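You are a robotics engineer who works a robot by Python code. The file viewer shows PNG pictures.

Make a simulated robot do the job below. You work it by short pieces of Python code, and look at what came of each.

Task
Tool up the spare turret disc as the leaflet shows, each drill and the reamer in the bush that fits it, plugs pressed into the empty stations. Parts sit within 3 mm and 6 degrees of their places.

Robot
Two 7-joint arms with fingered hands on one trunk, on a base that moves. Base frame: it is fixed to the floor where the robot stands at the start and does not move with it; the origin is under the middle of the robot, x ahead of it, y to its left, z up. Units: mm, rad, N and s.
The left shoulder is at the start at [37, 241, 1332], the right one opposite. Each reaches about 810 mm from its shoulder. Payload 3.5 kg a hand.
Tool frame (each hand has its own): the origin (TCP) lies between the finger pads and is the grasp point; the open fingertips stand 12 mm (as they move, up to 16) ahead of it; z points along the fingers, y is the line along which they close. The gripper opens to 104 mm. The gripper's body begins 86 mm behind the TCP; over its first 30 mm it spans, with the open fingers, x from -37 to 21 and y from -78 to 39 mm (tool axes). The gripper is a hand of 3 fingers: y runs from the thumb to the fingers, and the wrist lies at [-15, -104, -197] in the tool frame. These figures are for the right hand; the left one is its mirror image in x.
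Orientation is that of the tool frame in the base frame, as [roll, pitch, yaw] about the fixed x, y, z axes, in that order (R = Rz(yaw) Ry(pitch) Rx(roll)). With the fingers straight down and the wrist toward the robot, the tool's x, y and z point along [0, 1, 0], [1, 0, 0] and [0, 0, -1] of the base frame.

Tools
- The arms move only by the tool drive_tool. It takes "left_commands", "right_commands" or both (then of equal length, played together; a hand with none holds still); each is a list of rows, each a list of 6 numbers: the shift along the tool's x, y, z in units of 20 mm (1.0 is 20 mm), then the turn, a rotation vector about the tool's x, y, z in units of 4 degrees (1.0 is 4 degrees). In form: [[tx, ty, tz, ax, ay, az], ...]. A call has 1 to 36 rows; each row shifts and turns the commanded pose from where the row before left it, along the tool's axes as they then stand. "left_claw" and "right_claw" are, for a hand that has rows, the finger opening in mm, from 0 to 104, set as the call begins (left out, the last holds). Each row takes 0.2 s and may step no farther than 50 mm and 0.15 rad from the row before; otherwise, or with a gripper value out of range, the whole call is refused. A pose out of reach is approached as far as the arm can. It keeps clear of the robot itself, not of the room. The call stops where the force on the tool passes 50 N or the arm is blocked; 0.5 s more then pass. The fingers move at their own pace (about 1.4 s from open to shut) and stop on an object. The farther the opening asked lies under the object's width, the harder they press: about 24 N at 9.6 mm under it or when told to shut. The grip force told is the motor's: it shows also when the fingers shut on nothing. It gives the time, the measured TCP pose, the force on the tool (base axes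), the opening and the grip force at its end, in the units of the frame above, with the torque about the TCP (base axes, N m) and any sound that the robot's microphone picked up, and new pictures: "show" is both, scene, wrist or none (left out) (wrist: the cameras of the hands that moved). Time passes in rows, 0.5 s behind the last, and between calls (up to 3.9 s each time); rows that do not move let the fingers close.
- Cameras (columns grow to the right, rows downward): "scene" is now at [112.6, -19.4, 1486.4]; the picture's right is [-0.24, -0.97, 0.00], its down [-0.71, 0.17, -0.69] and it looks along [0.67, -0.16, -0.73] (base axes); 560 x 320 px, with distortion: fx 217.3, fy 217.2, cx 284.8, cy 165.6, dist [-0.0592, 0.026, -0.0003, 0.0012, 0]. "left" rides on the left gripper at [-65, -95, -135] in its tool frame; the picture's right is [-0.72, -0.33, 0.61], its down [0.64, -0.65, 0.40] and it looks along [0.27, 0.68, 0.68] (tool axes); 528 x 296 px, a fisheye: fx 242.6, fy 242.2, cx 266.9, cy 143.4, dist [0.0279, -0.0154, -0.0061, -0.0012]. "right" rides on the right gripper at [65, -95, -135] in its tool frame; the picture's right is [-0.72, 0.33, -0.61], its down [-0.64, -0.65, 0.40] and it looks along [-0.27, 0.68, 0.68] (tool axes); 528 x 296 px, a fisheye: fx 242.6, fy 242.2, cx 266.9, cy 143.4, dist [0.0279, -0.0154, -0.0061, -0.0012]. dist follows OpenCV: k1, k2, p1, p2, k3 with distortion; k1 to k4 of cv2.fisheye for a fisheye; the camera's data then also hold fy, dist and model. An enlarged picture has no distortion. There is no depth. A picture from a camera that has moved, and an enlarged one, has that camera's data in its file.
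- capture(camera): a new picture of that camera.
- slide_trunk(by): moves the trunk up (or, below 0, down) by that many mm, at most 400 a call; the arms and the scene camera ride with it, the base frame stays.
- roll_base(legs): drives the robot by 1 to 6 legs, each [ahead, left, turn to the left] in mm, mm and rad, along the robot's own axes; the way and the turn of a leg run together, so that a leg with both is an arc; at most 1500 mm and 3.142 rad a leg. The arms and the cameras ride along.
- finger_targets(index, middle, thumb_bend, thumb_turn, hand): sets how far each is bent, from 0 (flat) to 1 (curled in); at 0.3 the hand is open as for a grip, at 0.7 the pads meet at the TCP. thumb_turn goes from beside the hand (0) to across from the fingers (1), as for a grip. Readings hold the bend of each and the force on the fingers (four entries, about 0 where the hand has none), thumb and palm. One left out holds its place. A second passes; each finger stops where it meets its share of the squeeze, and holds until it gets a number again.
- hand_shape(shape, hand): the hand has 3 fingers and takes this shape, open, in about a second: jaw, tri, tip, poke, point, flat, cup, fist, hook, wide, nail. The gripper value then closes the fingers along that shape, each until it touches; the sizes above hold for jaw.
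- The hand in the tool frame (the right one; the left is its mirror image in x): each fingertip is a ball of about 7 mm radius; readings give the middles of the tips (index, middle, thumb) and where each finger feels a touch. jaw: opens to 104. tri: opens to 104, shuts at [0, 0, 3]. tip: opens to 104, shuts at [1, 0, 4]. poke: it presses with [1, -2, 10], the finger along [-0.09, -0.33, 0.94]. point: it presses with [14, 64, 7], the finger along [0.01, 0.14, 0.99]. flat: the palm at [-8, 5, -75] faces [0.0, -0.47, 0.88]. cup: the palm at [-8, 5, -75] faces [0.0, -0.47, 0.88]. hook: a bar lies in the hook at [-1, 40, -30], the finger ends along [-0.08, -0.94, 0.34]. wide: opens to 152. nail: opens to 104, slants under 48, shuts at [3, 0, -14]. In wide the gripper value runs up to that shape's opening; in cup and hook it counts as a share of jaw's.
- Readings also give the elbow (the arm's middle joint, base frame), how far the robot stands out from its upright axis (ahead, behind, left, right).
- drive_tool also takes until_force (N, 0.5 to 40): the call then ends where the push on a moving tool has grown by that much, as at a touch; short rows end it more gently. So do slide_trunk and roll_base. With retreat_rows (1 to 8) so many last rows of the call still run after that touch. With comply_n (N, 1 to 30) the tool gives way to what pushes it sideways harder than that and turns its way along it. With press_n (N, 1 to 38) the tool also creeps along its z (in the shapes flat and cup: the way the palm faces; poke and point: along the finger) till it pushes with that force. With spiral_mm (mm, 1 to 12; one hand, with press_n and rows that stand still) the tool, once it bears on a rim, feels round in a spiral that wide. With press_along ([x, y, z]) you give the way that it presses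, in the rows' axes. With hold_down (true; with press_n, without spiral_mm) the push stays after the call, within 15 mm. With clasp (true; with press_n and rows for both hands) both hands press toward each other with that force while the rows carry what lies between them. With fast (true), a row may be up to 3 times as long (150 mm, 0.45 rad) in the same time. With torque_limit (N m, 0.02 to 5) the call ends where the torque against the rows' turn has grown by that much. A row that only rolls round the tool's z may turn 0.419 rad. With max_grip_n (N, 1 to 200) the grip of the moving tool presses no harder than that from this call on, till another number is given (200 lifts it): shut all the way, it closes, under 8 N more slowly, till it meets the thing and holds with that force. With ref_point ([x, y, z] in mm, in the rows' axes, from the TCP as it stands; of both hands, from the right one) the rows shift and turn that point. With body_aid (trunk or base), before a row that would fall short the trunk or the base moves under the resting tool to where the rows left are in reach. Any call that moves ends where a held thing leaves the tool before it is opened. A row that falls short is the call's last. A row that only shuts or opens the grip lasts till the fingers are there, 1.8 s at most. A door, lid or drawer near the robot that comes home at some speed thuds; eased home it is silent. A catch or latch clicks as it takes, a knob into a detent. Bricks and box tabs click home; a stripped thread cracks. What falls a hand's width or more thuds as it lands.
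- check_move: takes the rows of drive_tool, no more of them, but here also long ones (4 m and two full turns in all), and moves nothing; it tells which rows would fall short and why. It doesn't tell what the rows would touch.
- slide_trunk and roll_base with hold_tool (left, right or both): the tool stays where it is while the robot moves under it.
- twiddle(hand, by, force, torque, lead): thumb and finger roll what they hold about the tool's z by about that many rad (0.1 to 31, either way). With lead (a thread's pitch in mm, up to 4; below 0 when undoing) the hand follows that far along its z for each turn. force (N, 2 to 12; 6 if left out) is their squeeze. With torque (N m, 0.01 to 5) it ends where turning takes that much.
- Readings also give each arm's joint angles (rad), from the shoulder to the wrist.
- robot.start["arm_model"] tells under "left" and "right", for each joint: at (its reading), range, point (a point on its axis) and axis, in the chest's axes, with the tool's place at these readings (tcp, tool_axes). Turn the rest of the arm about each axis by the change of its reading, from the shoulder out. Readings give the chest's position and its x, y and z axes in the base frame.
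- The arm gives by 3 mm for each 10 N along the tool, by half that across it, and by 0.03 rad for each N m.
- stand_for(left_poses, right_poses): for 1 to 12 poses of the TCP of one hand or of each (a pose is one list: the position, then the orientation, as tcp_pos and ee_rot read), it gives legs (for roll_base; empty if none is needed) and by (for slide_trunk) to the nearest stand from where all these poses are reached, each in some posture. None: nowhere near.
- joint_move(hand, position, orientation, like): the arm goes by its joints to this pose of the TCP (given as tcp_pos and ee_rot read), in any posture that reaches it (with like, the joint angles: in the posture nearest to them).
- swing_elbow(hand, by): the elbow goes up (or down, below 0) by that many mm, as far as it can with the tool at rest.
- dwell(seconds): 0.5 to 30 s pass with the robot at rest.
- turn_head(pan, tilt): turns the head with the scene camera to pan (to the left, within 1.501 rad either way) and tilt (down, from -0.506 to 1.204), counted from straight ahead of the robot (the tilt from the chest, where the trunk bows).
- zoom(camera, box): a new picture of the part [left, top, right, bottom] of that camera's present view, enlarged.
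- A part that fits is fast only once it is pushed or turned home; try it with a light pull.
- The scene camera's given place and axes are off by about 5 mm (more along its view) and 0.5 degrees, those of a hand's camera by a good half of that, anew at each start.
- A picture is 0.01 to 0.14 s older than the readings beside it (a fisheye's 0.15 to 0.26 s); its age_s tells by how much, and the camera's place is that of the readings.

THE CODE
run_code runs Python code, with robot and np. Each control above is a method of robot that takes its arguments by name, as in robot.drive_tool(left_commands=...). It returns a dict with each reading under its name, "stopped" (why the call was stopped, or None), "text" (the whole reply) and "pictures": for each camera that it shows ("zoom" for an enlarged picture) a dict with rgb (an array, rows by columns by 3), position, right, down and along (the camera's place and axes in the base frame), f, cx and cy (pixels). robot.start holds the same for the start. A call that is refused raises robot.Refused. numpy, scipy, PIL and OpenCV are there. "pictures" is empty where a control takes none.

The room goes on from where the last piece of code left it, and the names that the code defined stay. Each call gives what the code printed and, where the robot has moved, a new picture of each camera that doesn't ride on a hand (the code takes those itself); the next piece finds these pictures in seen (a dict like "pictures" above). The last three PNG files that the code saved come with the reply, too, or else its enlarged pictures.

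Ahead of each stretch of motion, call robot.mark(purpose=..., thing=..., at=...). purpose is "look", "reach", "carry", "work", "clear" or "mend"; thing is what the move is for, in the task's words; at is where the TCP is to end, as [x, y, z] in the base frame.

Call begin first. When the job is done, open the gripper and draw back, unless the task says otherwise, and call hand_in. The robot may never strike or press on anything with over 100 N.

Request:
begin()

```text
The code runs in /workdir/runs/start0.
t: 0.0
left_tcp_pos: [452.9, 92.5, 1109.4]
left_ee_rot: [-3.141, 0.0, 1.572]
left_ft_force: [-0.2, -0.4, 0.2]
left_wrist_torque: [0.01, 0.0, 0.06]
left_finger_gap: 103.8
left_grip_force: 0.0
left_shape: jaw
left_bend: [0.3, 0.3, 0.3, 0.97]
left_finger forces: [0.1, 0.0, 0.0, 0.0, 0.0, 0.0]
left_fingertips: [[-6.1, 57.8, 3.3], [11.1, 58.8, 3.6], [0.1, -58.7, 2.8]]
left_joint angles: [0.543, -0.134, -0.396, 2.103, -0.201, -2.005, 0.291]
left_elbow: [203.1, 191.4, 1084.2]
right_tcp_pos: [435.9, -264.3, 1202.9]
right_ee_rot: [-3.141, -0.001, 1.572]
right_ft_force: [0.5, 0.5, -0.1]
right_wrist_torque: [0.02, -0.02, 0.03]
right_finger_gap: 103.6
right_grip_force: 0.0
right_shape: jaw
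right_bend: [0.3, 0.3, 0.3, 0.97]
right_finger forces: [0.1, 0.0, 0.0, 0.1, 0.0, 0.0]
right_fingertips: [[6.1, 58.9, 2.9], [-10.8, 59.4, 4.3], [-0.2, -58.5, 2.0]]
right_joint angles: [0.862, 0.728, -0.316, 2.243, 0.84, -2.007, 0.717]
right_elbow: [222.8, -433.4, 1191.1]
trunk travel left (down, up): [-427.0, 327.0]
robot x, y, heading: [-2.2, -2.4, 0.005]
stands out: [528.0, 240.0, 300.0, 510.0]
chest position: [17.8, -0.6, 1333.2]
chest axes: [[0.9988, 0.0, -0.0485], [0.0, 1.0, 0.0], [0.0485, 0.0, 0.9988]]
head pan, tilt: [-0.237, 0.813]
at 0 s; pictures: scene
```

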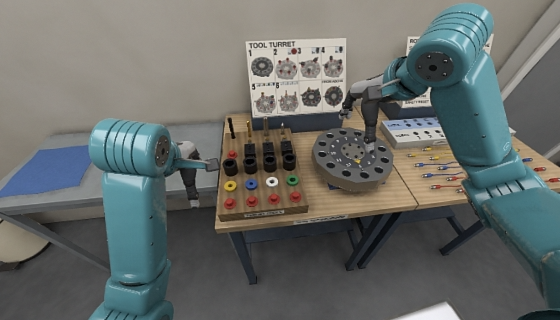

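```python
from PIL import Image
import json
print(robot.start.keys())
def save(p,name,scale=1):
    im=Image.fromarray(p['rgb'])
    if scale!=1: im=im.resize((int(im.width*scale),int(im.height*scale)),Image.LANCZOS)
    im.save(name)
z=robot.zoom(camera='scene',box=[240,35,352,120]); zl=z['pictures']['zoom']; save(zl,'leaf.png')
print({k:(v if k!='rgb' else v.shape) for k,v in zl.items()})
z=robot.zoom(camera='scene',box=[205,110,320,225]); zt=z['pictures']['zoom']; save(zt,'tray.png')
z=robot.zoom(camera='scene',box=[300,115,405,200]); zd=z['pictures']['zoom']; save(zd,'disc.png')
print(z['text'])
```

```text
dict_keys(['stopped', 'text', 't', 'left_tcp_pos', 'left_ee_rot', 'left_ft_force', 'left_wrist_torque', 'left_finger_gap', 'left_grip_force', 'left_shape', 'left_bend', 'left_finger forces', 'left_fingertips', 'left_joint angles', 'left_elbow', 'right_tcp_pos', 'right_ee_rot', 'right_ft_force', 'right_wrist_torque', 'right_finger_gap', 'right_grip_force', 'right_shape', 'right_bend', 'right_finger forces', 'right_fingertips', 'right_joint angles', 'right_elbow', 'trunk travel left (down, up)', 'robot x, y, heading', 'stands out', 'chest position', 'chest axes', 'head pan, tilt', 'pictures', 'arm_model'])
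{'position': array([ 112.6,  -19.4, 1486.4]), 'right': array([-0.2355, -0.9719,  0.    ]), 'down': array([-0.7065,  0.1712, -0.6867]), 'along': array([ 0.6674, -0.1618, -0.7269]), 'f': 788.1, 'cx': 238.8, 'cy': 483.9, 'age_s': 0.027, 'rgb': (318, 560, 3)}
3.68 times; it has an f, cx and cy of its own
at 0 s; pictures: leaf.png, tray.png, disc.png
```

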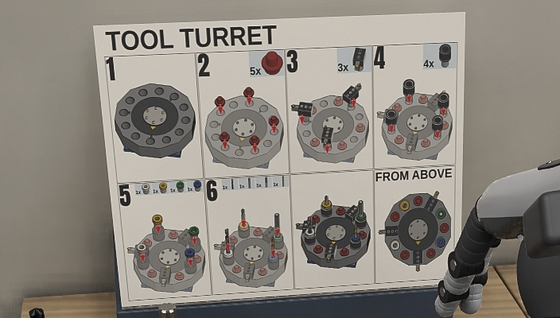

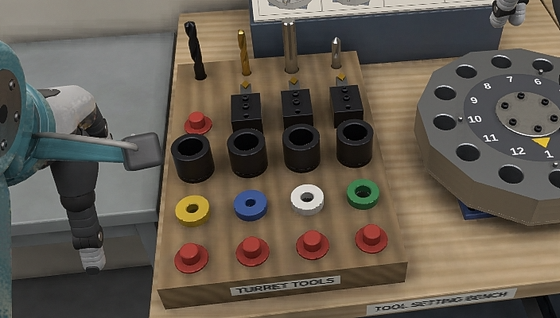

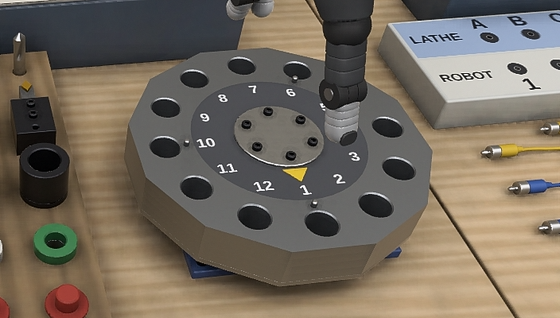

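```python
def Z(box,name,scale=2,cam='scene'):
    z=robot.zoom(camera=cam,box=box); p=z['pictures']['zoom']; save(p,name,scale); return p
a=Z([245,45,300,85],'a.png'); b=Z([295,45,350,85],'b.png'); c=Z([248,78,303,118],'c.png')
```

```text
at 0 s; pictures: a.png, b.png, c.png
```

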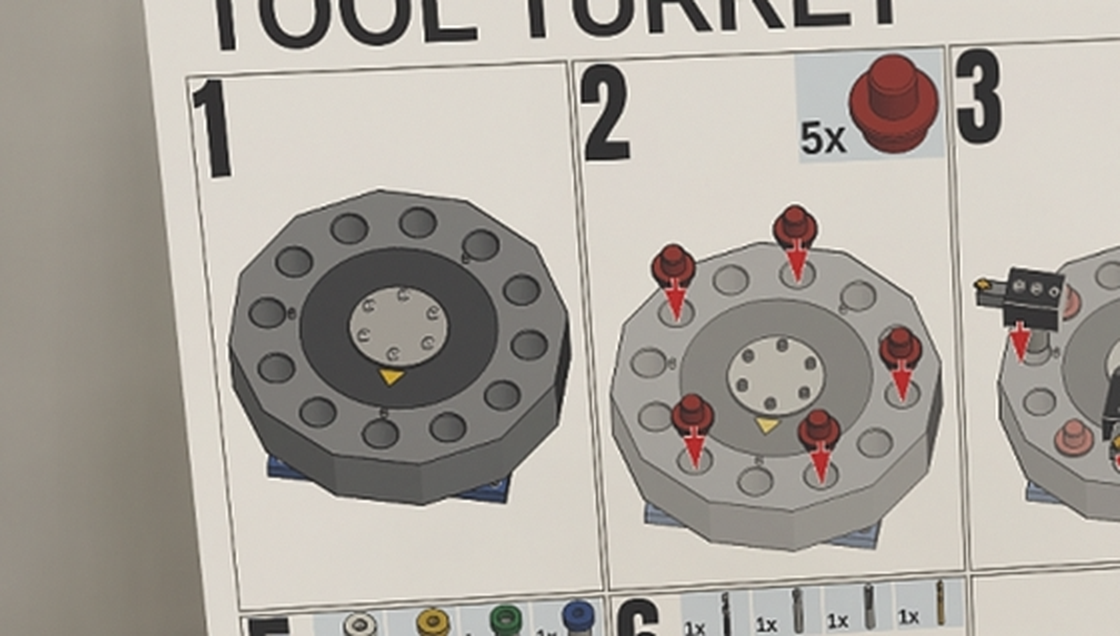

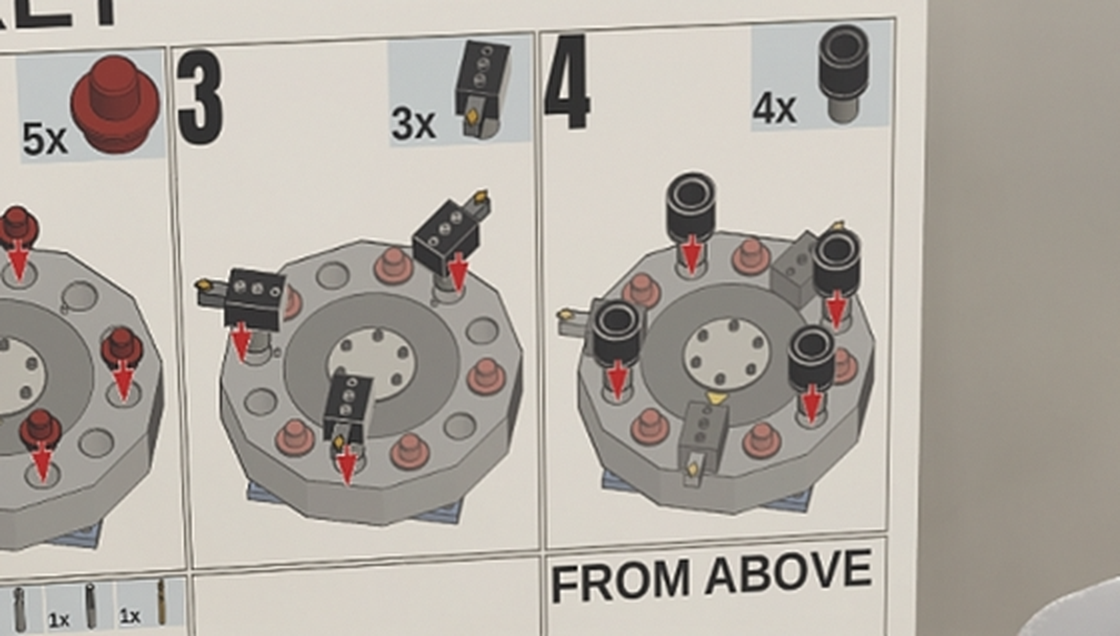

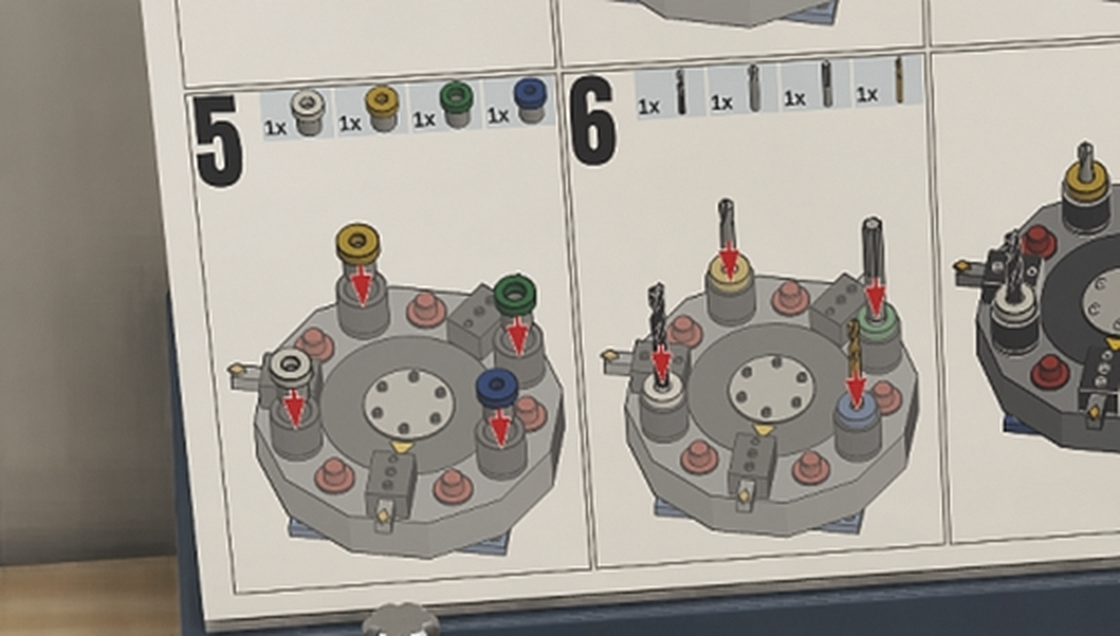

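```python
d=Z([297,78,352,118],'d.png')
pl=robot.capture(camera='left')['pictures']; print(pl.keys()); save(pl['left'],'l.png',2)
pr=robot.capture(camera='right')['pictures']; save(pr['right'],'r.png',2)
print({k:(v if k!='rgb' else v.shape) for k,v in pr['right'].items()})
print(robot.start['arm_model'])
```

```text
dict_keys(['left'])
{'position': array([ 342.5, -198.2, 1336.5]), 'right': array([ 0.3272, -0.7189,  0.6132]), 'down': array([-0.6531, -0.6411, -0.4031]), 'along': array([ 0.6829, -0.2687, -0.6793]), 'f': 242.6, 'cx': 266.9, 'cy': 143.4, 'fy': 242.2, 'dist': array([ 0.0279, -0.0154, -0.0061, -0.0012]), 'model': 'fisheye', 'age_s': 0.259, 'rgb': (296, 528, 3)}
{'left': {'at': [0.54227, -0.13474, -0.39654, 2.10312, -0.20141, -2.00538, 0.29234], 'range': [[-1.15192, 2.96706], [-0.40143, 2.56563], [-2.56563, 2.56563], [0.03491, 2.51327], [-2.86234, 2.86234], [-2.00713, 2.00713], [-3.00197, 3.00197]], 'point': [[20.0, 173.5, 0.0], [20.0, 240.5, 0.0], [66.3, 228.4, -76.8], [196.2, 189.0, -241.0], [255.4, 156.8, -176.1], [330.8, 107.3, -9.7], [366.0, 107.3, -52.0]], 'axis': [[0.0, -1.0, 0.0], [0.8566, 0.0, 0.516], [-0.5113, 0.1343, 0.8488], [-0.3948, -0.914, -0.0932], [-0.3981, 0.2616, -0.8792], [-0.2211, -0.9576, -0.1848], [-0.6399, -0.0006, 0.7685]], 'slides': [False, False, False, False, False, False, False], 'tcp': [444.7, 92.3, -201.6], 'tool_axes': [[-0.0004, 1.0, 0.0004], [0.9988, 0.0004, 0.0485], [0.0485, 0.0004, -0.9988]]}, 'right': {'at': [0.86132, 0.72745, -0.31625, 2.24292, 0.8402, -2.00713, 0.71733], 'range': [[-1.15192, 2.96706], [-0.40143, 2.56563], [-2.56563, 2.56563], [0.03491, 2.51327], [-2.86234, 2.86234], [-2.00713, 2.00713], [-3.00197, 3.00197]], 'point': [[20.0, -173.5, 0.0], [20.0, -240.5, 0.0], [71.3, -300.7, -44.0], [213.2, -434.4, -129.9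], [262.5, -392.1, -62.5], [310.6, -279.3, 81.8], [345.8, -279.3, 39.5]], 'axis': [[0.0, -1.0, 0.0], [-0.6514, 0.0, -0.7587], [0.5666, -0.665, -0.4865], [-0.277, -0.7098, 0.6476], [0.2544, 0.5958, 0.7618], [0.5052, -0.7535, 0.4207], [0.6399, 0.0, -0.7685]], 'slides': [False, False, False, False, False, False, False], 'tcp': [424.5, -264.2, -110.2], 'tool_axes': [[0.0, 1.0, 0.0], [0.9988, 0.0, 0.0485], [0.0485, 0.0, -0.9988]]}}
at 0 s; pictures: d.png, l.png, r.png
```

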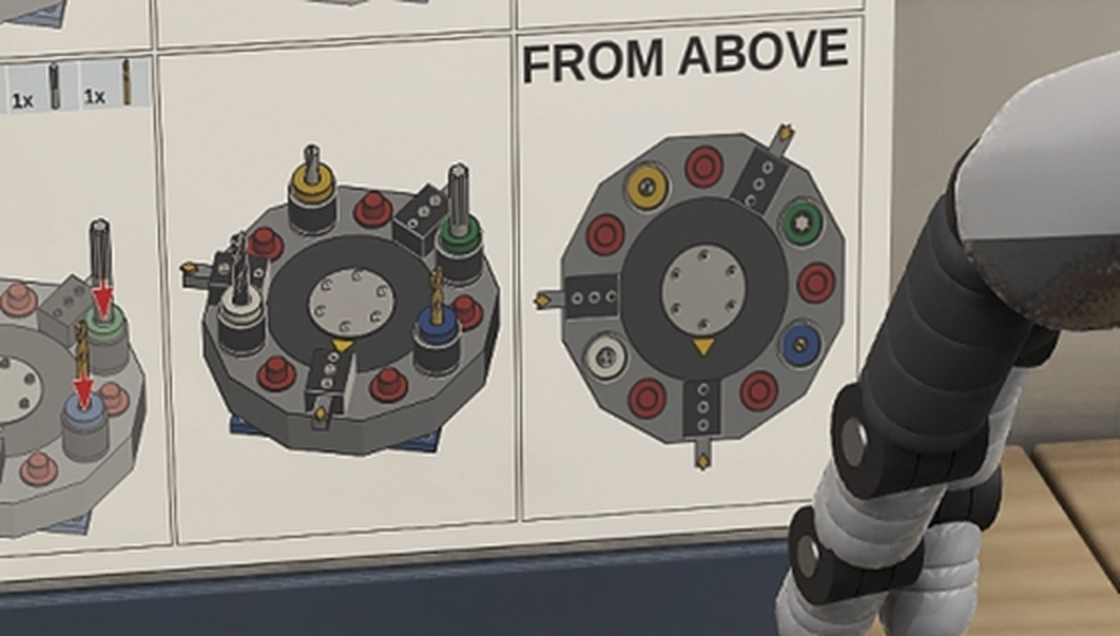

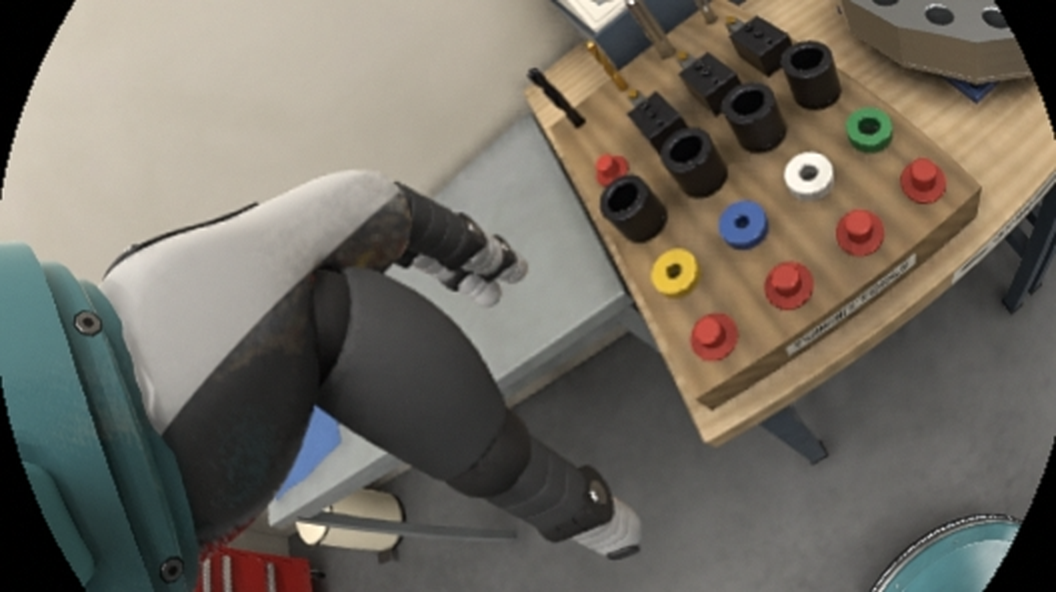

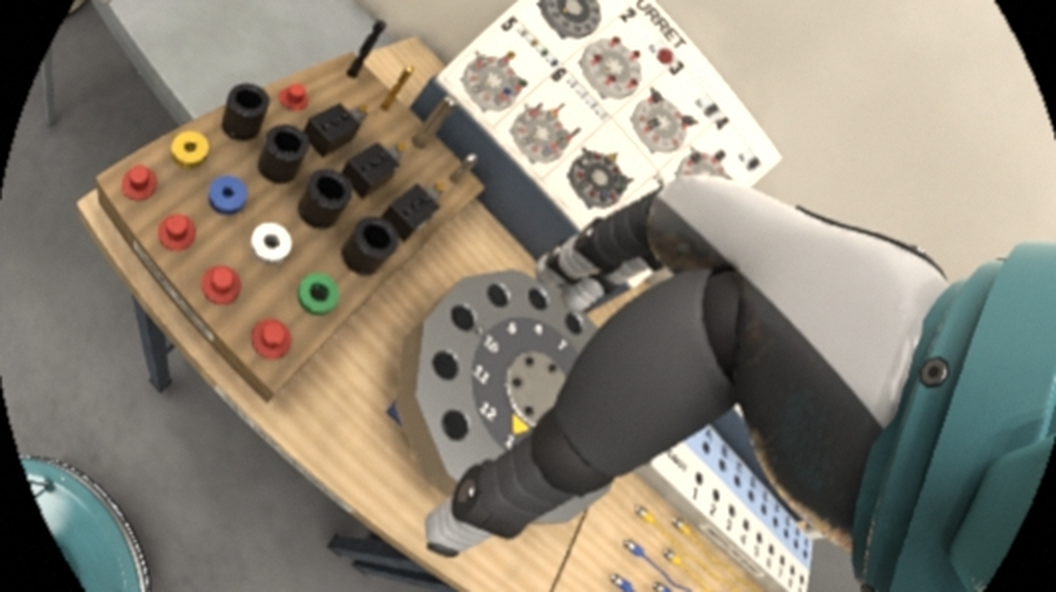

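```python
import cv2, pickle
from scipy.spatial.transform import Rotation as Rot
from scipy.optimize import least_squares
np.set_printoptions(precision=2,suppress=True,linewidth=150)
def proj(p,X):
    X=np.atleast_2d(np.array(X,float))-p['position']
    x=X@p['right'];y=X@p['down'];z=X@p['along']
    if p.get('model')=='fisheye':
        r=np.hypot(x,y);th=np.arctan2(r,z);k=p['dist']
        d=th*(1+k[0]*th**2+k[1]*th**4+k[2]*th**6+k[3]*th**8)
        return np.c_[p['cx']+p['f']*d*x/r,p['cy']+p['fy']*d*y/r]
    a=x/z;b=y/z
    if 'dist' in p:
        k1,k2,p1,p2,k3=p['dist'];r2=a*a+b*b;g=1+k1*r2+k2*r2**2+k3*r2**3
        a,b=a*g+2*p1*a*b+p2*(r2+2*a*a),b*g+p1*(r2+2*b*b)+2*p2*a*b
    return np.c_[p['cx']+p['f']*a,p['cy']+p.get('fy',p['f'])*b]
def ray(p,u,v):
    a=(u-p['cx'])/p['f'];b=(v-p['cy'])/p.get('fy',p['f'])
    if 'dist' in p:
        K=np.array([[p['f'],0,p['cx']],[0,p['fy'],p['cy']],[0,0,1.]])
        pt=np.array([[[u,v]]],float)
        if p.get('model')=='fisheye': a,b=cv2.fisheye.undistortPoints(pt,K,np.array(p['dist'],float))[0,0]
        else: a,b=cv2.undistortPoints(pt,K,np.array(p['dist'],float))[0,0]
    d=a*p['right']+b*p['down']+p['along'];return d/np.linalg.norm(d)
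def onz(p,u,v,z):
    d=ray(p,u,v);return p['position']+d*(z-p['position'][2])/d[2]
def tri(obs):
    A=np.zeros((3,3));b=np.zeros(3)
    for p,u,v in obs:
        d=ray(p,u,v);M=np.eye(3)-np.outer(d,d);A+=M;b+=M@p['position']
    X=np.linalg.solve(A,b)
    return X,[float(np.linalg.norm(np.cross(X-p['position'],ray(p,u,v)))) for p,u,v in obs]
S0=robot.start['pictures']['scene'];L0=pl['left'];R0=pr['right']
sd=Z([308,125,398,195],'a.png')
rd=Z([190,125,320,265],'b.png',cam='right')
ld=Z([400,0,528,70],'c.png',cam='left')
for p in (sd,rd,ld): print({k:(v if k!='rgb' else v.shape) for k,v in p.items()})
```

```text
{'position': array([ 112.6,  -19.4, 1486.4]), 'right': array([-0.24, -0.97,  0.  ]), 'down': array([-0.71,  0.17, -0.69]), 'along': array([ 0.67, -0.16, -0.73]), 'f': 972.6, 'cx': -29.0, 'cy': 184.4, 'age_s': 0.027, 'rgb': (318, 560, 3)}
{'position': array([ 342.5, -198.2, 1336.5]), 'right': array([ 0.33, -0.72,  0.61]), 'down': array([-0.65, -0.64, -0.4 ]), 'along': array([ 0.68, -0.27, -0.68]), 'f': 820.7, 'cx': 311.2, 'cy': 64.0, 'age_s': 0.259, 'rgb': (528, 528, 3)}
{'position': array([ 357.3,   28.2, 1245.3]), 'right': array([-0.33, -0.72, -0.61]), 'down': array([-0.65,  0.64, -0.4 ]), 'along': array([ 0.68,  0.27, -0.68]), 'f': 293.6, 'cx': -101.9, 'cy': 629.5, 'age_s': 0.165, 'rgb': (528, 528, 3)}
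at 0 s; pictures: a.png, b.png, c.png
```

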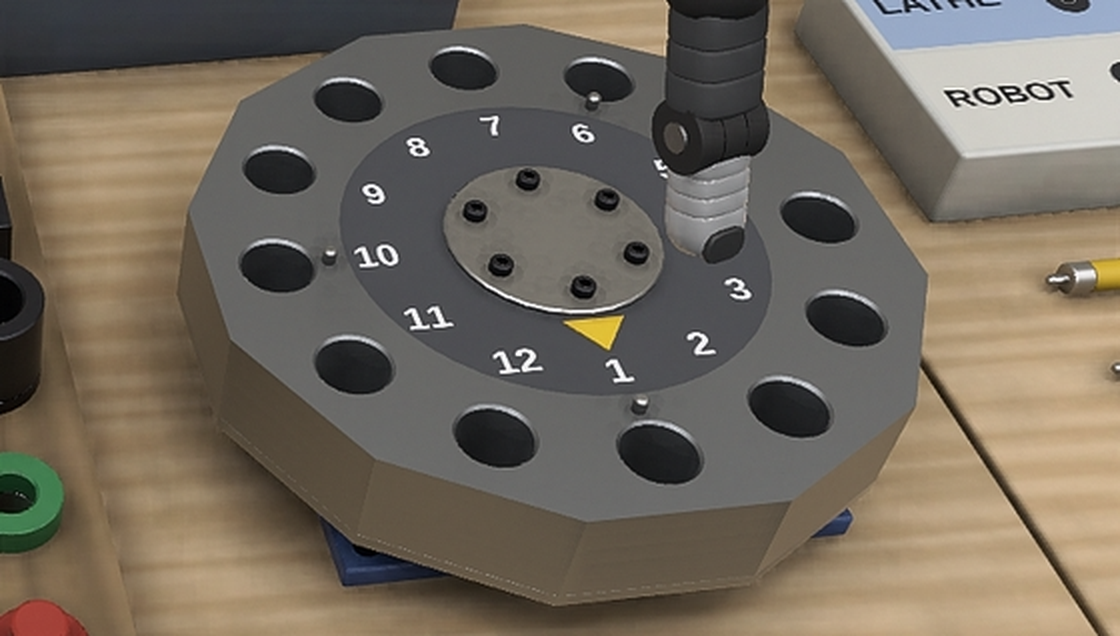

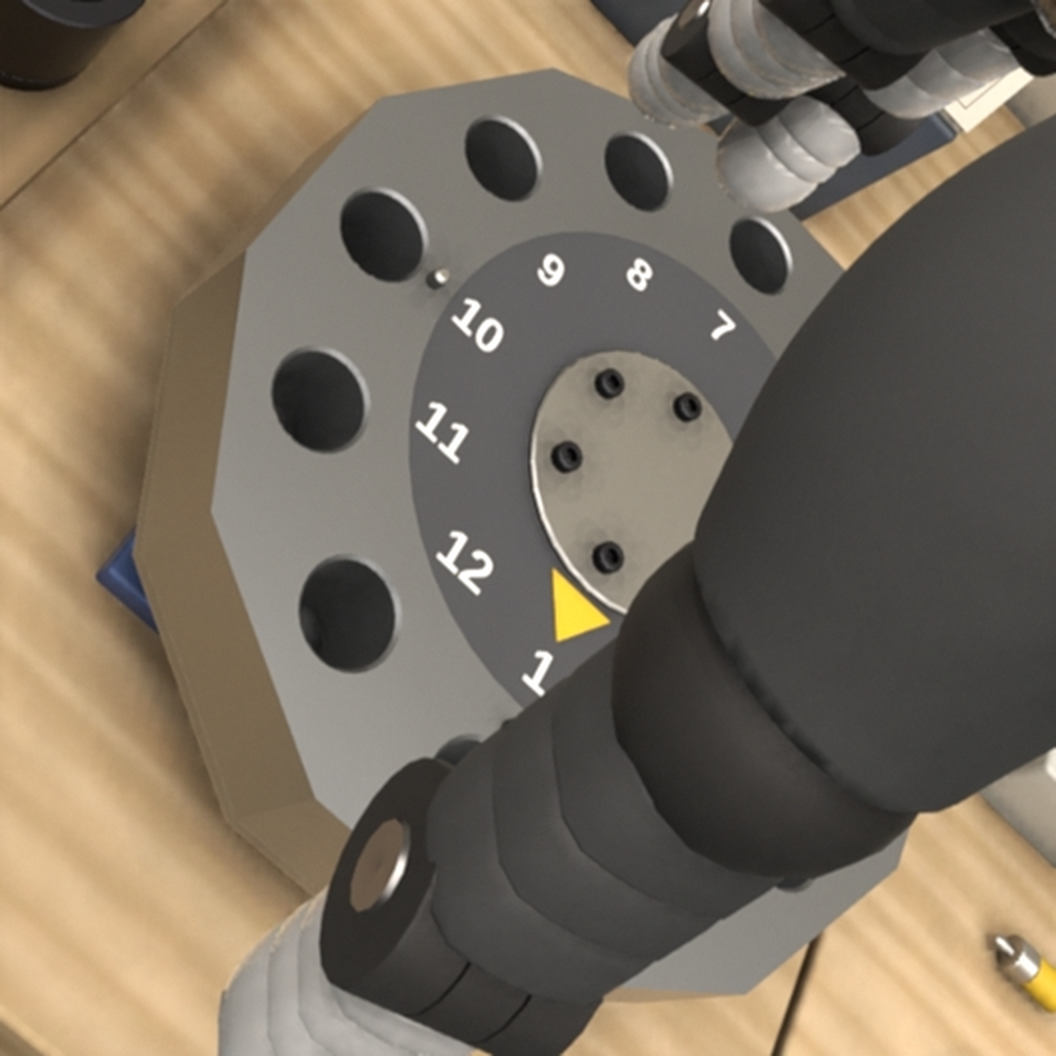

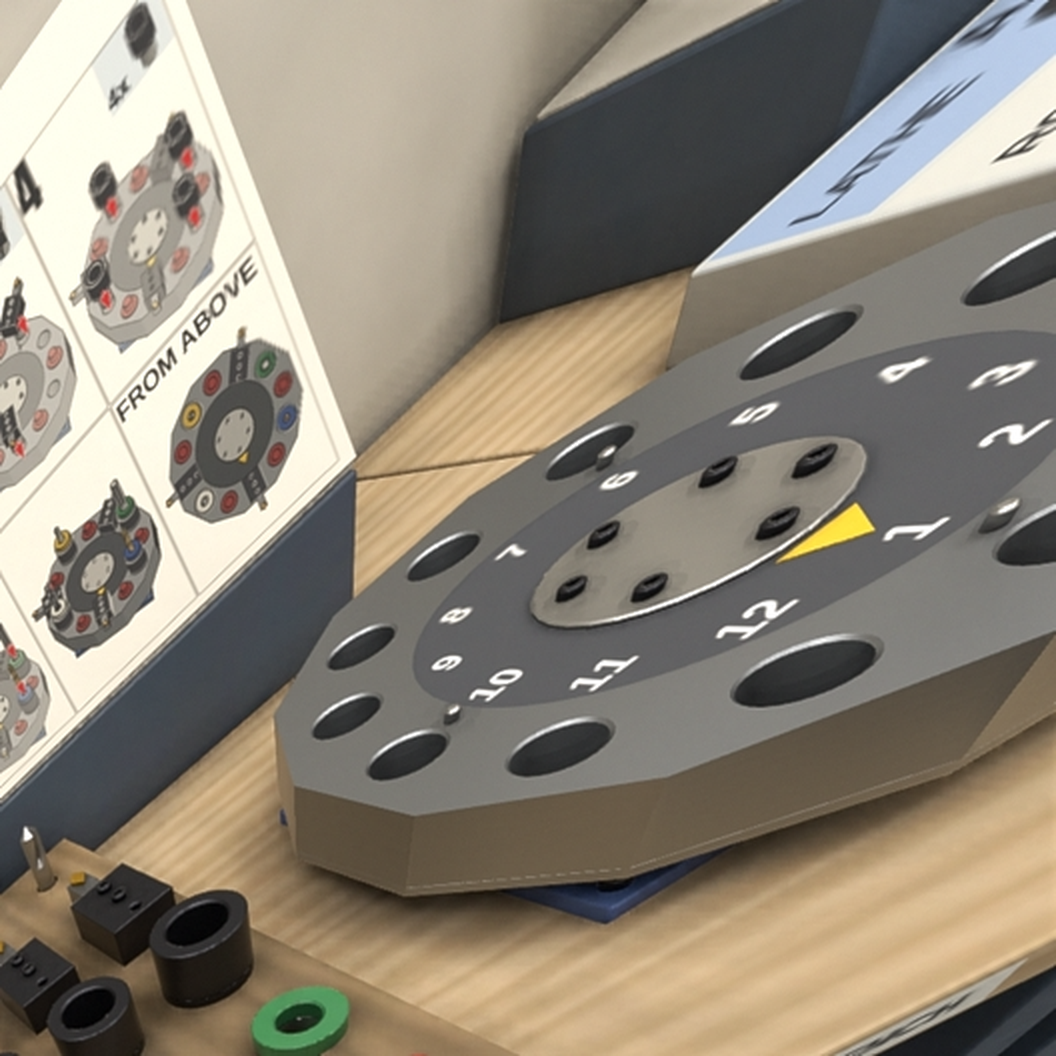

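```python
st=Z([212,112,312,222],'a.png')
rt=Z([50,10,240,200],'b.png',cam='right')
lt=Z([270,10,480,200],'c.png',cam='left')
for p in (st,rt,lt): print({k:(v if k!='rgb' else v.shape) for k,v in p.items()})
```

```text
{'position': array([ 112.6,  -19.4, 1486.4]), 'right': array([-0.24, -0.97,  0.  ]), 'down': array([-0.71,  0.17, -0.69]), 'along': array([ 0.67, -0.16, -0.73]), 'f': 621.2, 'cx': 346.2, 'cy': 154.8, 'age_s': 0.027, 'rgb': (318, 560, 3)}
{'position': array([ 342.5, -198.2, 1336.5]), 'right': array([ 0.33, -0.72,  0.61]), 'down': array([-0.65, -0.64, -0.4 ]), 'along': array([ 0.68, -0.27, -0.68]), 'f': 387.0, 'cx': 571.2, 'cy': 376.0, 'age_s': 0.259, 'rgb': (528, 528, 3)}
{'position': array([ 357.3,   28.2, 1245.3]), 'right': array([-0.33, -0.72, -0.61]), 'down': array([-0.65,  0.64, -0.4 ]), 'along': array([ 0.68,  0.27, -0.68]), 'f': 374.7, 'cx': -5.0, 'cy': 370.0, 'age_s': 0.165, 'rgb': (528, 528, 3)}
at 0 s; pictures: a.png, b.png, c.png
```

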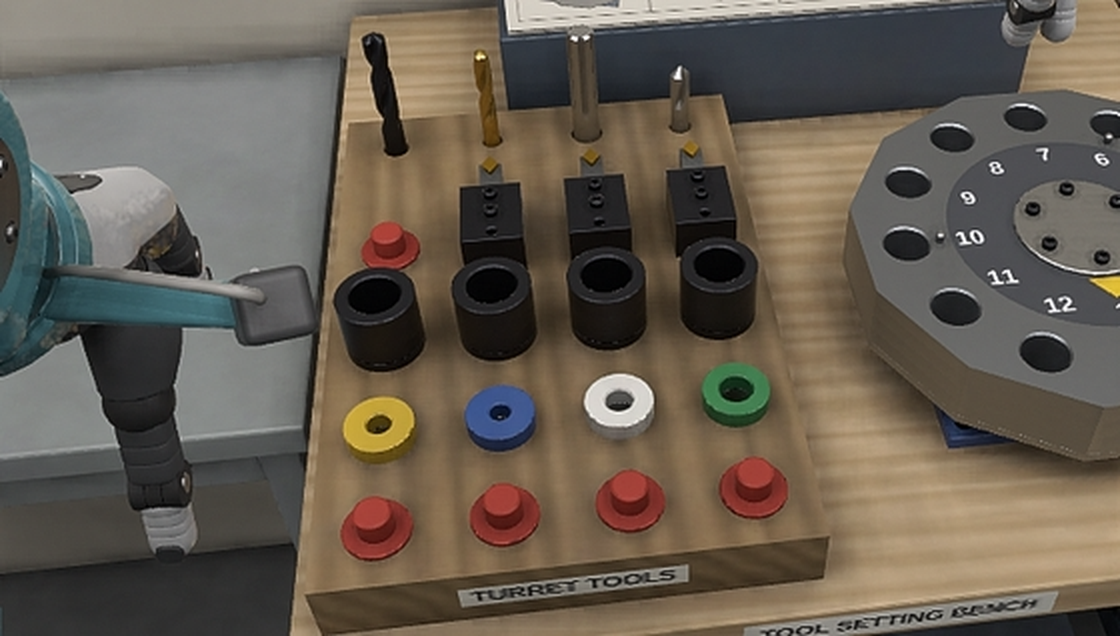

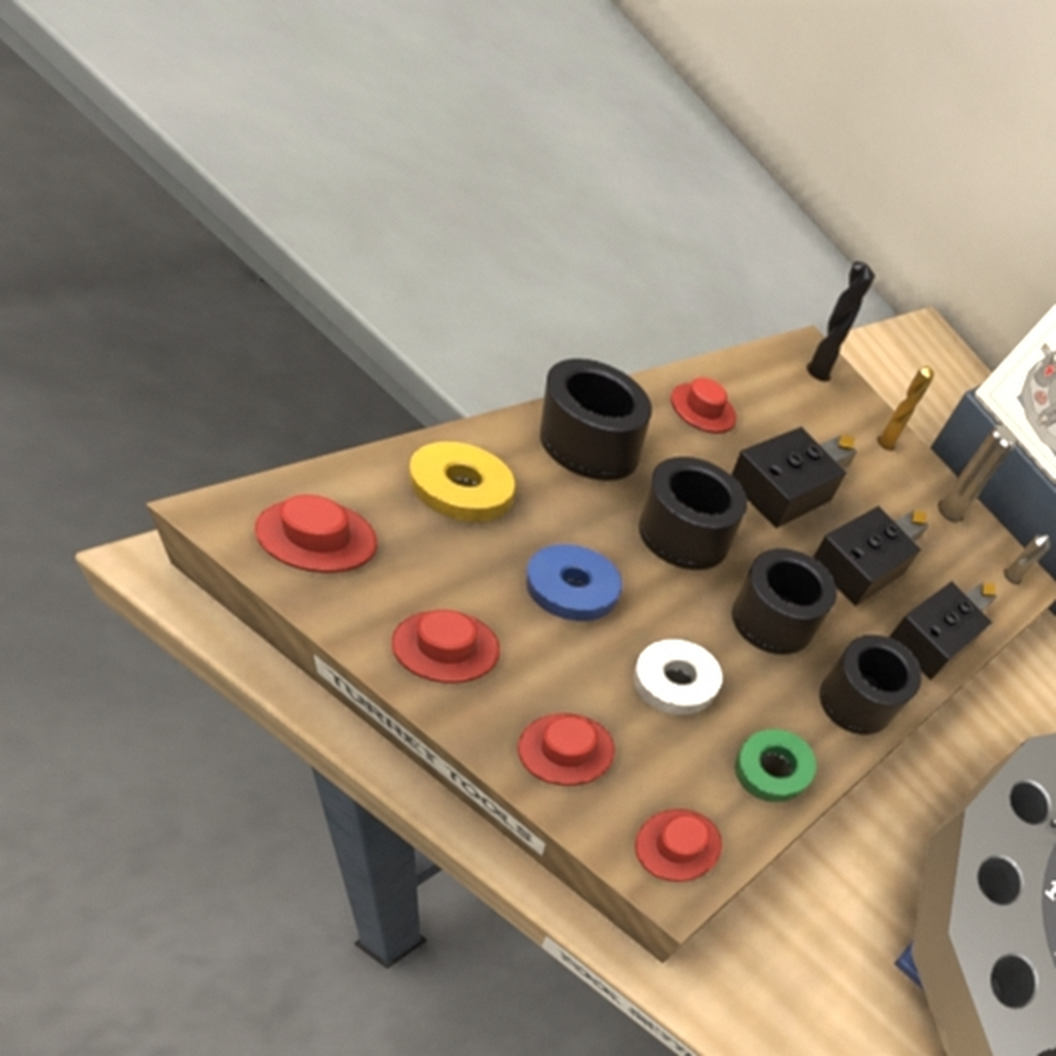

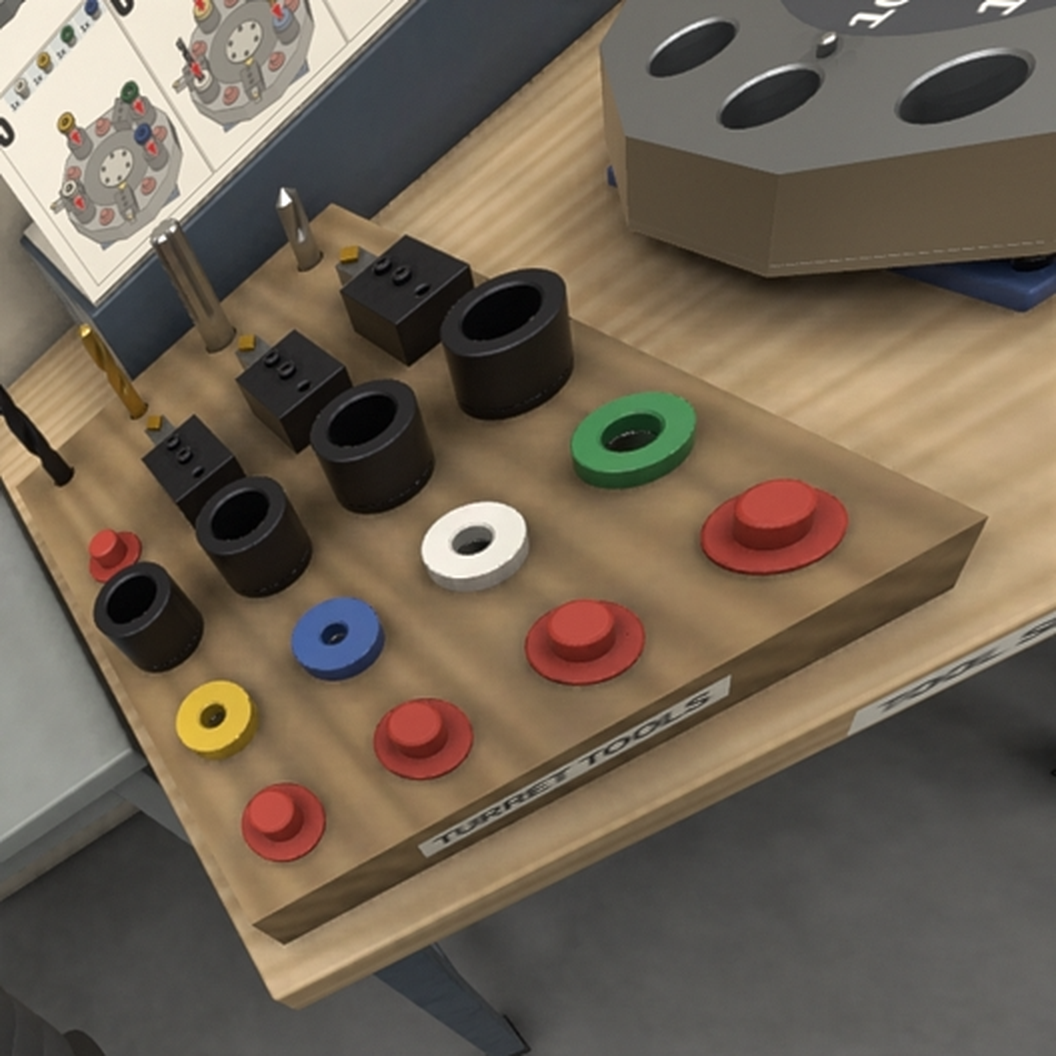

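```python
O=[]
def add(cam,p,d):
    for k,(u,v) in d.items(): O.append((cam,p,k,u/2-.25,v/2-.25))
add('S',st,dict(cNL=(307,594),cNR=(829,536),cFL=(349,124),cFR=(723,94),P1=(374,511),P2=(503,498),P3=(630,484),P4=(755,471),P5=(388,233),By=(379,423),Bb=(500,412),Bw=(619,400),Bg=(736,388),S1=(375,293),S2=(491,282),S3=(606,271),S4=(718,262),I1=(489,164),I2=(591,156),I3=(691,147),tk=(374,34),tg=(481,52),tr=(580,35),tc=(680,67),bk=(396,149),bg=(491,141),br=(587,133),bc=(680,127)))
add('R',rt,dict(cNL=(148,505),cNR=(680,941),cFL=(812,326),P1=(315,516),P2=(446,630),P3=(569,736),P4=(684,832),P5=(708,392),By=(463,476),Bb=(575,576),Bw=(680,671),Bg=(778,761),S1=(598,394),S2=(699,490),S3=(795,581),S4=(884,666),I1=(846,442),I2=(919,517),I3=(989,590),tk=(862,266),tg=(927,370),tr=(1004,436),tc=(1044,538),bk=(819,372),bg=(887,442),br=(953,511),bc=(1014,577)))
add('L',lt,dict(cNL=(253,925),cNR=(987,518),cFR=(331,204),P1=(272,809),P2=(414,722),P3=(580,624),P4=(774,506),P5=(106,545),By=(213,715),Bb=(335,633),Bw=(473,540),Bg=(632,431),S1=(133,598),S2=(239,517),S3=(361,421),S4=(502,314),I1=(154,423),I2=(247,343),I3=(349,254),tg=(85,328),tr=(165,232),tc=(286,189),bk=(63,478),bg=(138,411),br=(222,341),bc=(310,261)))
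add('S',sd,dict(h1=(659,451),h2=(790,406),h3=(846,318),h4=(819,217),h6=(598,78),h7=(464,67),h8=(349,99),h9=(279,169),h10=(278,265),h11=(354,364),h12=(496,435)))
add('R',rd,dict(h7=(761,255),h8=(639,171),h9=(504,158),h10=(384,234),h11=(321,399),h12=(350,613)))
add('L',ld,dict(h5=(802,342),h6=(591,451),h7=(443,556),h8=(361,647),h9=(347,716),h10=(408,755),h11=(561,746),h12=(807,671)))
names=sorted({o[2] for o in O})
X0={}
for n in names:
    ob=[(o[1],o[3],o[4]) for o in O if o[2]==n]
    if len(ob)>1:
        X0[n],e=tri(ob); print(n,X0[n],np.array(e))
```

```text
Bb [592.84 -25.1  903.1 ] [8.06 4.18 5.47]
Bg [ 573.65 -165.83  909.39] [7.8  4.95 4.  ]
Bw [583.34 -95.84 905.95] [7.97 4.42 4.63]
By [603.36  46.77 899.12] [7.75 4.83 5.8 ]
I1 [800.32 -47.37 921.9 ] [8.47 6.   5.68]
I2 [ 788.86 -117.86  925.1 ] [8.16 5.8  4.81]
I3 [ 779.48 -187.89  927.  ] [7.98 6.48 4.17]
P1 [536.28  53.47 904.32] [7.35 4.26 5.26]
P2 [526.27 -18.21 908.25] [7.69 4.51 5.1 ]
P3 [517.03 -88.76 910.86] [7.53 4.69 3.96]
P4 [ 508.49 -158.46  913.57] [6.81 4.15 3.28]
P5 [759.83  28.51 908.07] [8.01 4.96 5.75]
S1 [674.76  37.51 936.54] [7.95 5.05 5.71]
S2 [667.08 -32.66 937.08] [7.56 4.76 4.53]
S3 [ 657.92 -103.7   939.74] [7.63 4.84 3.96]
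S4 [ 647.77 -173.23  942.26] [7.72 4.72 3.43]
bc [ 840.64 -194.72  898.49] [8.83 6.75 5.12]
bg [862.7  -53.82 893.98] [9.01 5.96 6.36]
bk [875.66  17.72 889.11] [8.05 5.88 6.61]
br [ 853.67 -125.47  894.4 ] [8.81 5.64 5.03]
cFL [940.61  60.89 865.11] [4.04 4.04]
cFR [ 831.95 -216.6   929.55] [0.08 0.08]
cNL [505.8   96.55 882.01] [6.67 3.56 4.9 ]
cNR [ 469.88 -191.95  894.58] [7.51 4.31 3.63]
h10 [ 642.84 -296.47  936.84] [6.81 5.33 2.67]
h11 [ 583.39 -305.79  936.95] [6.86 5.19 2.51]
h12 [ 536.59 -343.55  936.69] [6.24 4.79 1.98]
h6 [ 708.65 -461.19  951.63] [1. 1.]
h7 [ 740.73 -420.23  941.69] [5.6  5.53 2.38]
h8 [ 733.67 -362.9   939.67] [6.24 5.68 2.58]
h9 [ 697.5  -317.24  938.35] [6.94 5.72 2.64]
tc [ 832.16 -192.57  956.92] [8.06 6.55 3.91]
tg [856.76 -55.02 975.9 ] [8.17 6.04 5.41]
tk [893.18  24.34 974.97] [4.04 4.04]
tr [ 847.52 -124.38  986.58] [8.08 5.67 4.89]
at 0 s; pictures: none, as the robot has not moved
```

```python
def corr(p,c):
    # c: 3 shift (camera axes, mm), 3 rot (camera axes, rad)
    A=np.c_[p['right'],p['down'],p['along']]
    U,_,Vt=np.linalg.svd(A);A=U@Vt
    B=A@Rot.from_rotvec(c[3:6]).as_matrix()
    q=dict(p);q['position']=p['position']+A@c[:3];q['right'],q['down'],q['along']=B.T
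    return q
grp={'P':'zP','B':'zB','S':'zS','I':'zI','b':'zT','c':'zT'}
free=[n for n in names if n[0]!='h']
def unpack(x):
    cams=dict(S=x[0:6],R=x[6:12],L=x[12:18])
    cx,cy,cz,Rr,a0=x[18:23]
    zs=dict(zip(['zP','zB','zS','zI','zT'],x[23:28]))
    P={}
    for i in range(1,13):
        a=a0+(i-1)*np.pi/6;P['h%d'%i]=np.array([cx+Rr*np.cos(a),cy+Rr*np.sin(a),cz])
    k=28
    for n in free:
        if n[0]=='t': continue
        P[n]=np.array([x[k],x[k+1],zs[grp[n[0]]]]);k+=2
    for n in free:
        if n[0]=='t': P[n]=np.r_[P['b'+n[1]][:2],x[k]];k+=1
    return cams,P,zs
x0=np.r_[np.zeros(18),630,-410,938,115,np.pi,908,905,939,924,893]
for n in free:
    if n[0]!='t': x0=np.r_[x0,X0[n][:2]]
for n in free:
    if n[0]=='t': x0=np.r_[x0,X0[n][2]]
def res(x):
    cams,P,zs=unpack(x);r=[]
    for cam,p,n,u,v in O:
        r+=list((proj(corr(p,cams[cam]),P[n])[0]-[u,v])/0.6)
    r+=list(cams['S']/np.array([3,3,5,.006,.006,.006]))
    for c in 'RL': r+=list(cams[c]/np.array([1.8,1.8,2.5,.004,.004,.004]))
    return np.array(r)
sol=least_squares(res,x0,loss='soft_l1',x_scale='jac')
cams,P,zs=unpack(sol.x)
for c in cams: print(c,cams[c][:3],np.degrees(cams[c][3:]))
print(sol.x[18:23],np.degrees(sol.x[22]),zs)
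r=res(sol.x)[:2*len(O)].reshape(-1,2)*.6
print('rms',np.sqrt((r**2).mean()))
for o,e in zip(O,r):
    if np.hypot(*e)>1.2: print(o[0],o[2],e)
for n in P: print(n,P[n])
C=np.linalg.inv(sol.jac.T@sol.jac);print(np.sqrt(np.diag(C))[18:32])
```

```text
S [3.84 0.43 1.6 ] [ 0.07  0.42 -0.22]
R [ 0.21 -0.81 -2.8 ] [0.11 0.11 0.19]
L [0.24 0.31 2.08] [-0.42  0.07  0.06]
[ 637.96 -421.91  927.11  119.02    3.03] 173.8724956138053 {'zP': np.float64(910.4008782047605), 'zB': np.float64(904.7661620645538), 'zS': np.float64(937.9112185416107), 'zI': np.float64(919.6067741138265), 'zT': np.float64(891.3783112748704)}
rms 0.40393447524908616
R tk [1.27 0.01]
R tc [1.42 0.01]
R br [-1.21 -0.02]
L S4 [-0.95 -1.32]
h1 [ 519.62 -409.21  927.11]
h2 [ 529.12 -470.08  927.11]
h3 [ 567.79 -518.05  927.11]
h4 [ 625.26 -540.25  927.11]
h5 [ 686.13 -530.75  927.11]
h6 [ 734.09 -492.09  927.11]
h7 [ 756.3  -434.62  927.11]
h8 [ 746.8  -373.75  927.11]
h9 [ 708.13 -325.78  927.11]
h10 [ 650.66 -303.58  927.11]
h11 [ 589.79 -313.08  927.11]
h12 [ 541.83 -351.74  927.11]
Bb [590.98 -27.1  904.77]
Bg [ 576.02 -168.64  904.77]
Bw [583.46 -97.7  904.77]
By [598.56  43.48 904.77]
I1 [801.84 -49.17 919.61]
I2 [ 794.26 -120.33  919.61]
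I3 [ 787.36 -191.65  919.61]
P1 [532.14  50.06 910.4 ]
P2 [524.42 -20.04 910.4 ]
P3 [516.65 -90.32 910.4 ]
P4 [ 509.45 -160.62  910.4 ]
P5 [756.1   26.03 910.4 ]
S1 [672.18  35.3  937.91]
S2 [665.31 -34.54 937.91]
S3 [ 658.77 -105.6   937.91]
S4 [ 650.87 -176.08  937.91]
bc [ 847.73 -198.48  891.38]
bg [864.16 -56.32 891.38]
bk [870.56  14.99 891.38]
br [ 855.69 -127.24  891.38]
cFL [907.94  47.67 891.38]
cFR [ 880.29 -239.04  891.38]
cNL [500.89  91.44 891.38]
cNR [ 470.58 -194.69  891.38]
tc [ 847.73 -198.48  945.67]
tg [864.16 -56.32 970.27]
tk [870.56  14.99 991.39]
tr [ 855.69 -127.24  980.68]
[4.9  4.37 5.5  1.4  0.   5.6  5.69 5.39 5.65 5.87 4.29 1.81 4.13 1.99]
at 0 s; pictures: none, as the robot has not moved
```

```python
CAM0={k:v.copy() for k,v in cams.items()}; P0={k:v.copy() for k,v in P.items()}
AM=robot.start['arm_model']
def fk(q,hand='right',full=False):
    m=AM[hand];R=np.eye(3);t=np.zeros(3);pts=[]
    for i in range(7):
        a=np.array(m['axis'][i]);a=a/np.linalg.norm(a);p=np.array(m['point'][i])
        pts.append(R@p+t)
        Ri=Rot.from_rotvec(a*(q[i]-m['at'][i])).as_matrix()
        t=R@(p-Ri@p)+t;R=R@Ri
    T=R@np.array(m['tcp'])+t;A=R@np.array(m['tool_axes']).T
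    return (T,A,pts) if full else (T,A)
def Rdown(yaw_deg):
    return Rot.from_euler('z',yaw_deg,degrees=True).as_matrix()@np.array([[0,1,0],[1,0,0],[0,0,-1.]]).T
def pose(p,yaw): return list(map(float,p))+list(map(float,Rot.from_matrix(Rdown(yaw)).as_euler('xyz')))
print(fk(robot.start['right_joint angles']))
poses=[pose([532,50,900],0),pose([509,-160,900],0),pose([756,26,900],0),pose([870,15,960],0),pose([870,15,1080],0),pose([756,-434,935],0),pose([520,-409,950],0),pose([686,-530,1130],0),pose([568,-518,1130],0),pose([590,-313,1130],0)]
print(robot.stand_for(right_poses=poses))
poses=[pose([750,-185,915],84),pose([750,-185,915],-96),pose([520,-409,950],84),pose([520,-409,950],-96),pose([870,15,960],0),pose([509,-160,900],0)]
print(robot.stand_for(right_poses=poses))
a=Z([0,196,130,296],'a.png',cam='right');b=Z([400,196,528,296],'b.png',cam='left');c=Z([200,200,480,320],'c.png')
```

```text
(array([ 424.61, -264.45, -109.82]), array([[ 0.  ,  1.  ,  0.05],
       [ 1.  , -0.  , -0.  ],
       [-0.  ,  0.05, -1.  ]]))
{'stopped': None, 'text': 'legs: [[225.0, 75.0, 0.0], [0.0, 0.0, 0.524]]\nby: 0.0', 'legs': [[225.0, 75.0, 0.0], [0.0, 0.0, 0.524]], 'by': 0.0, 'pictures': {}}
{'stopped': None, 'text': 'legs: [[225.0, 0.0, 0.0], [0.0, 0.0, 0.524]]\nby: 0.0', 'legs': [[225.0, 0.0, 0.0], [0.0, 0.0, 0.524]], 'by': 0.0, 'pictures': {}}
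at 0 s; pictures: scene, a.png, b.png, c.png
```

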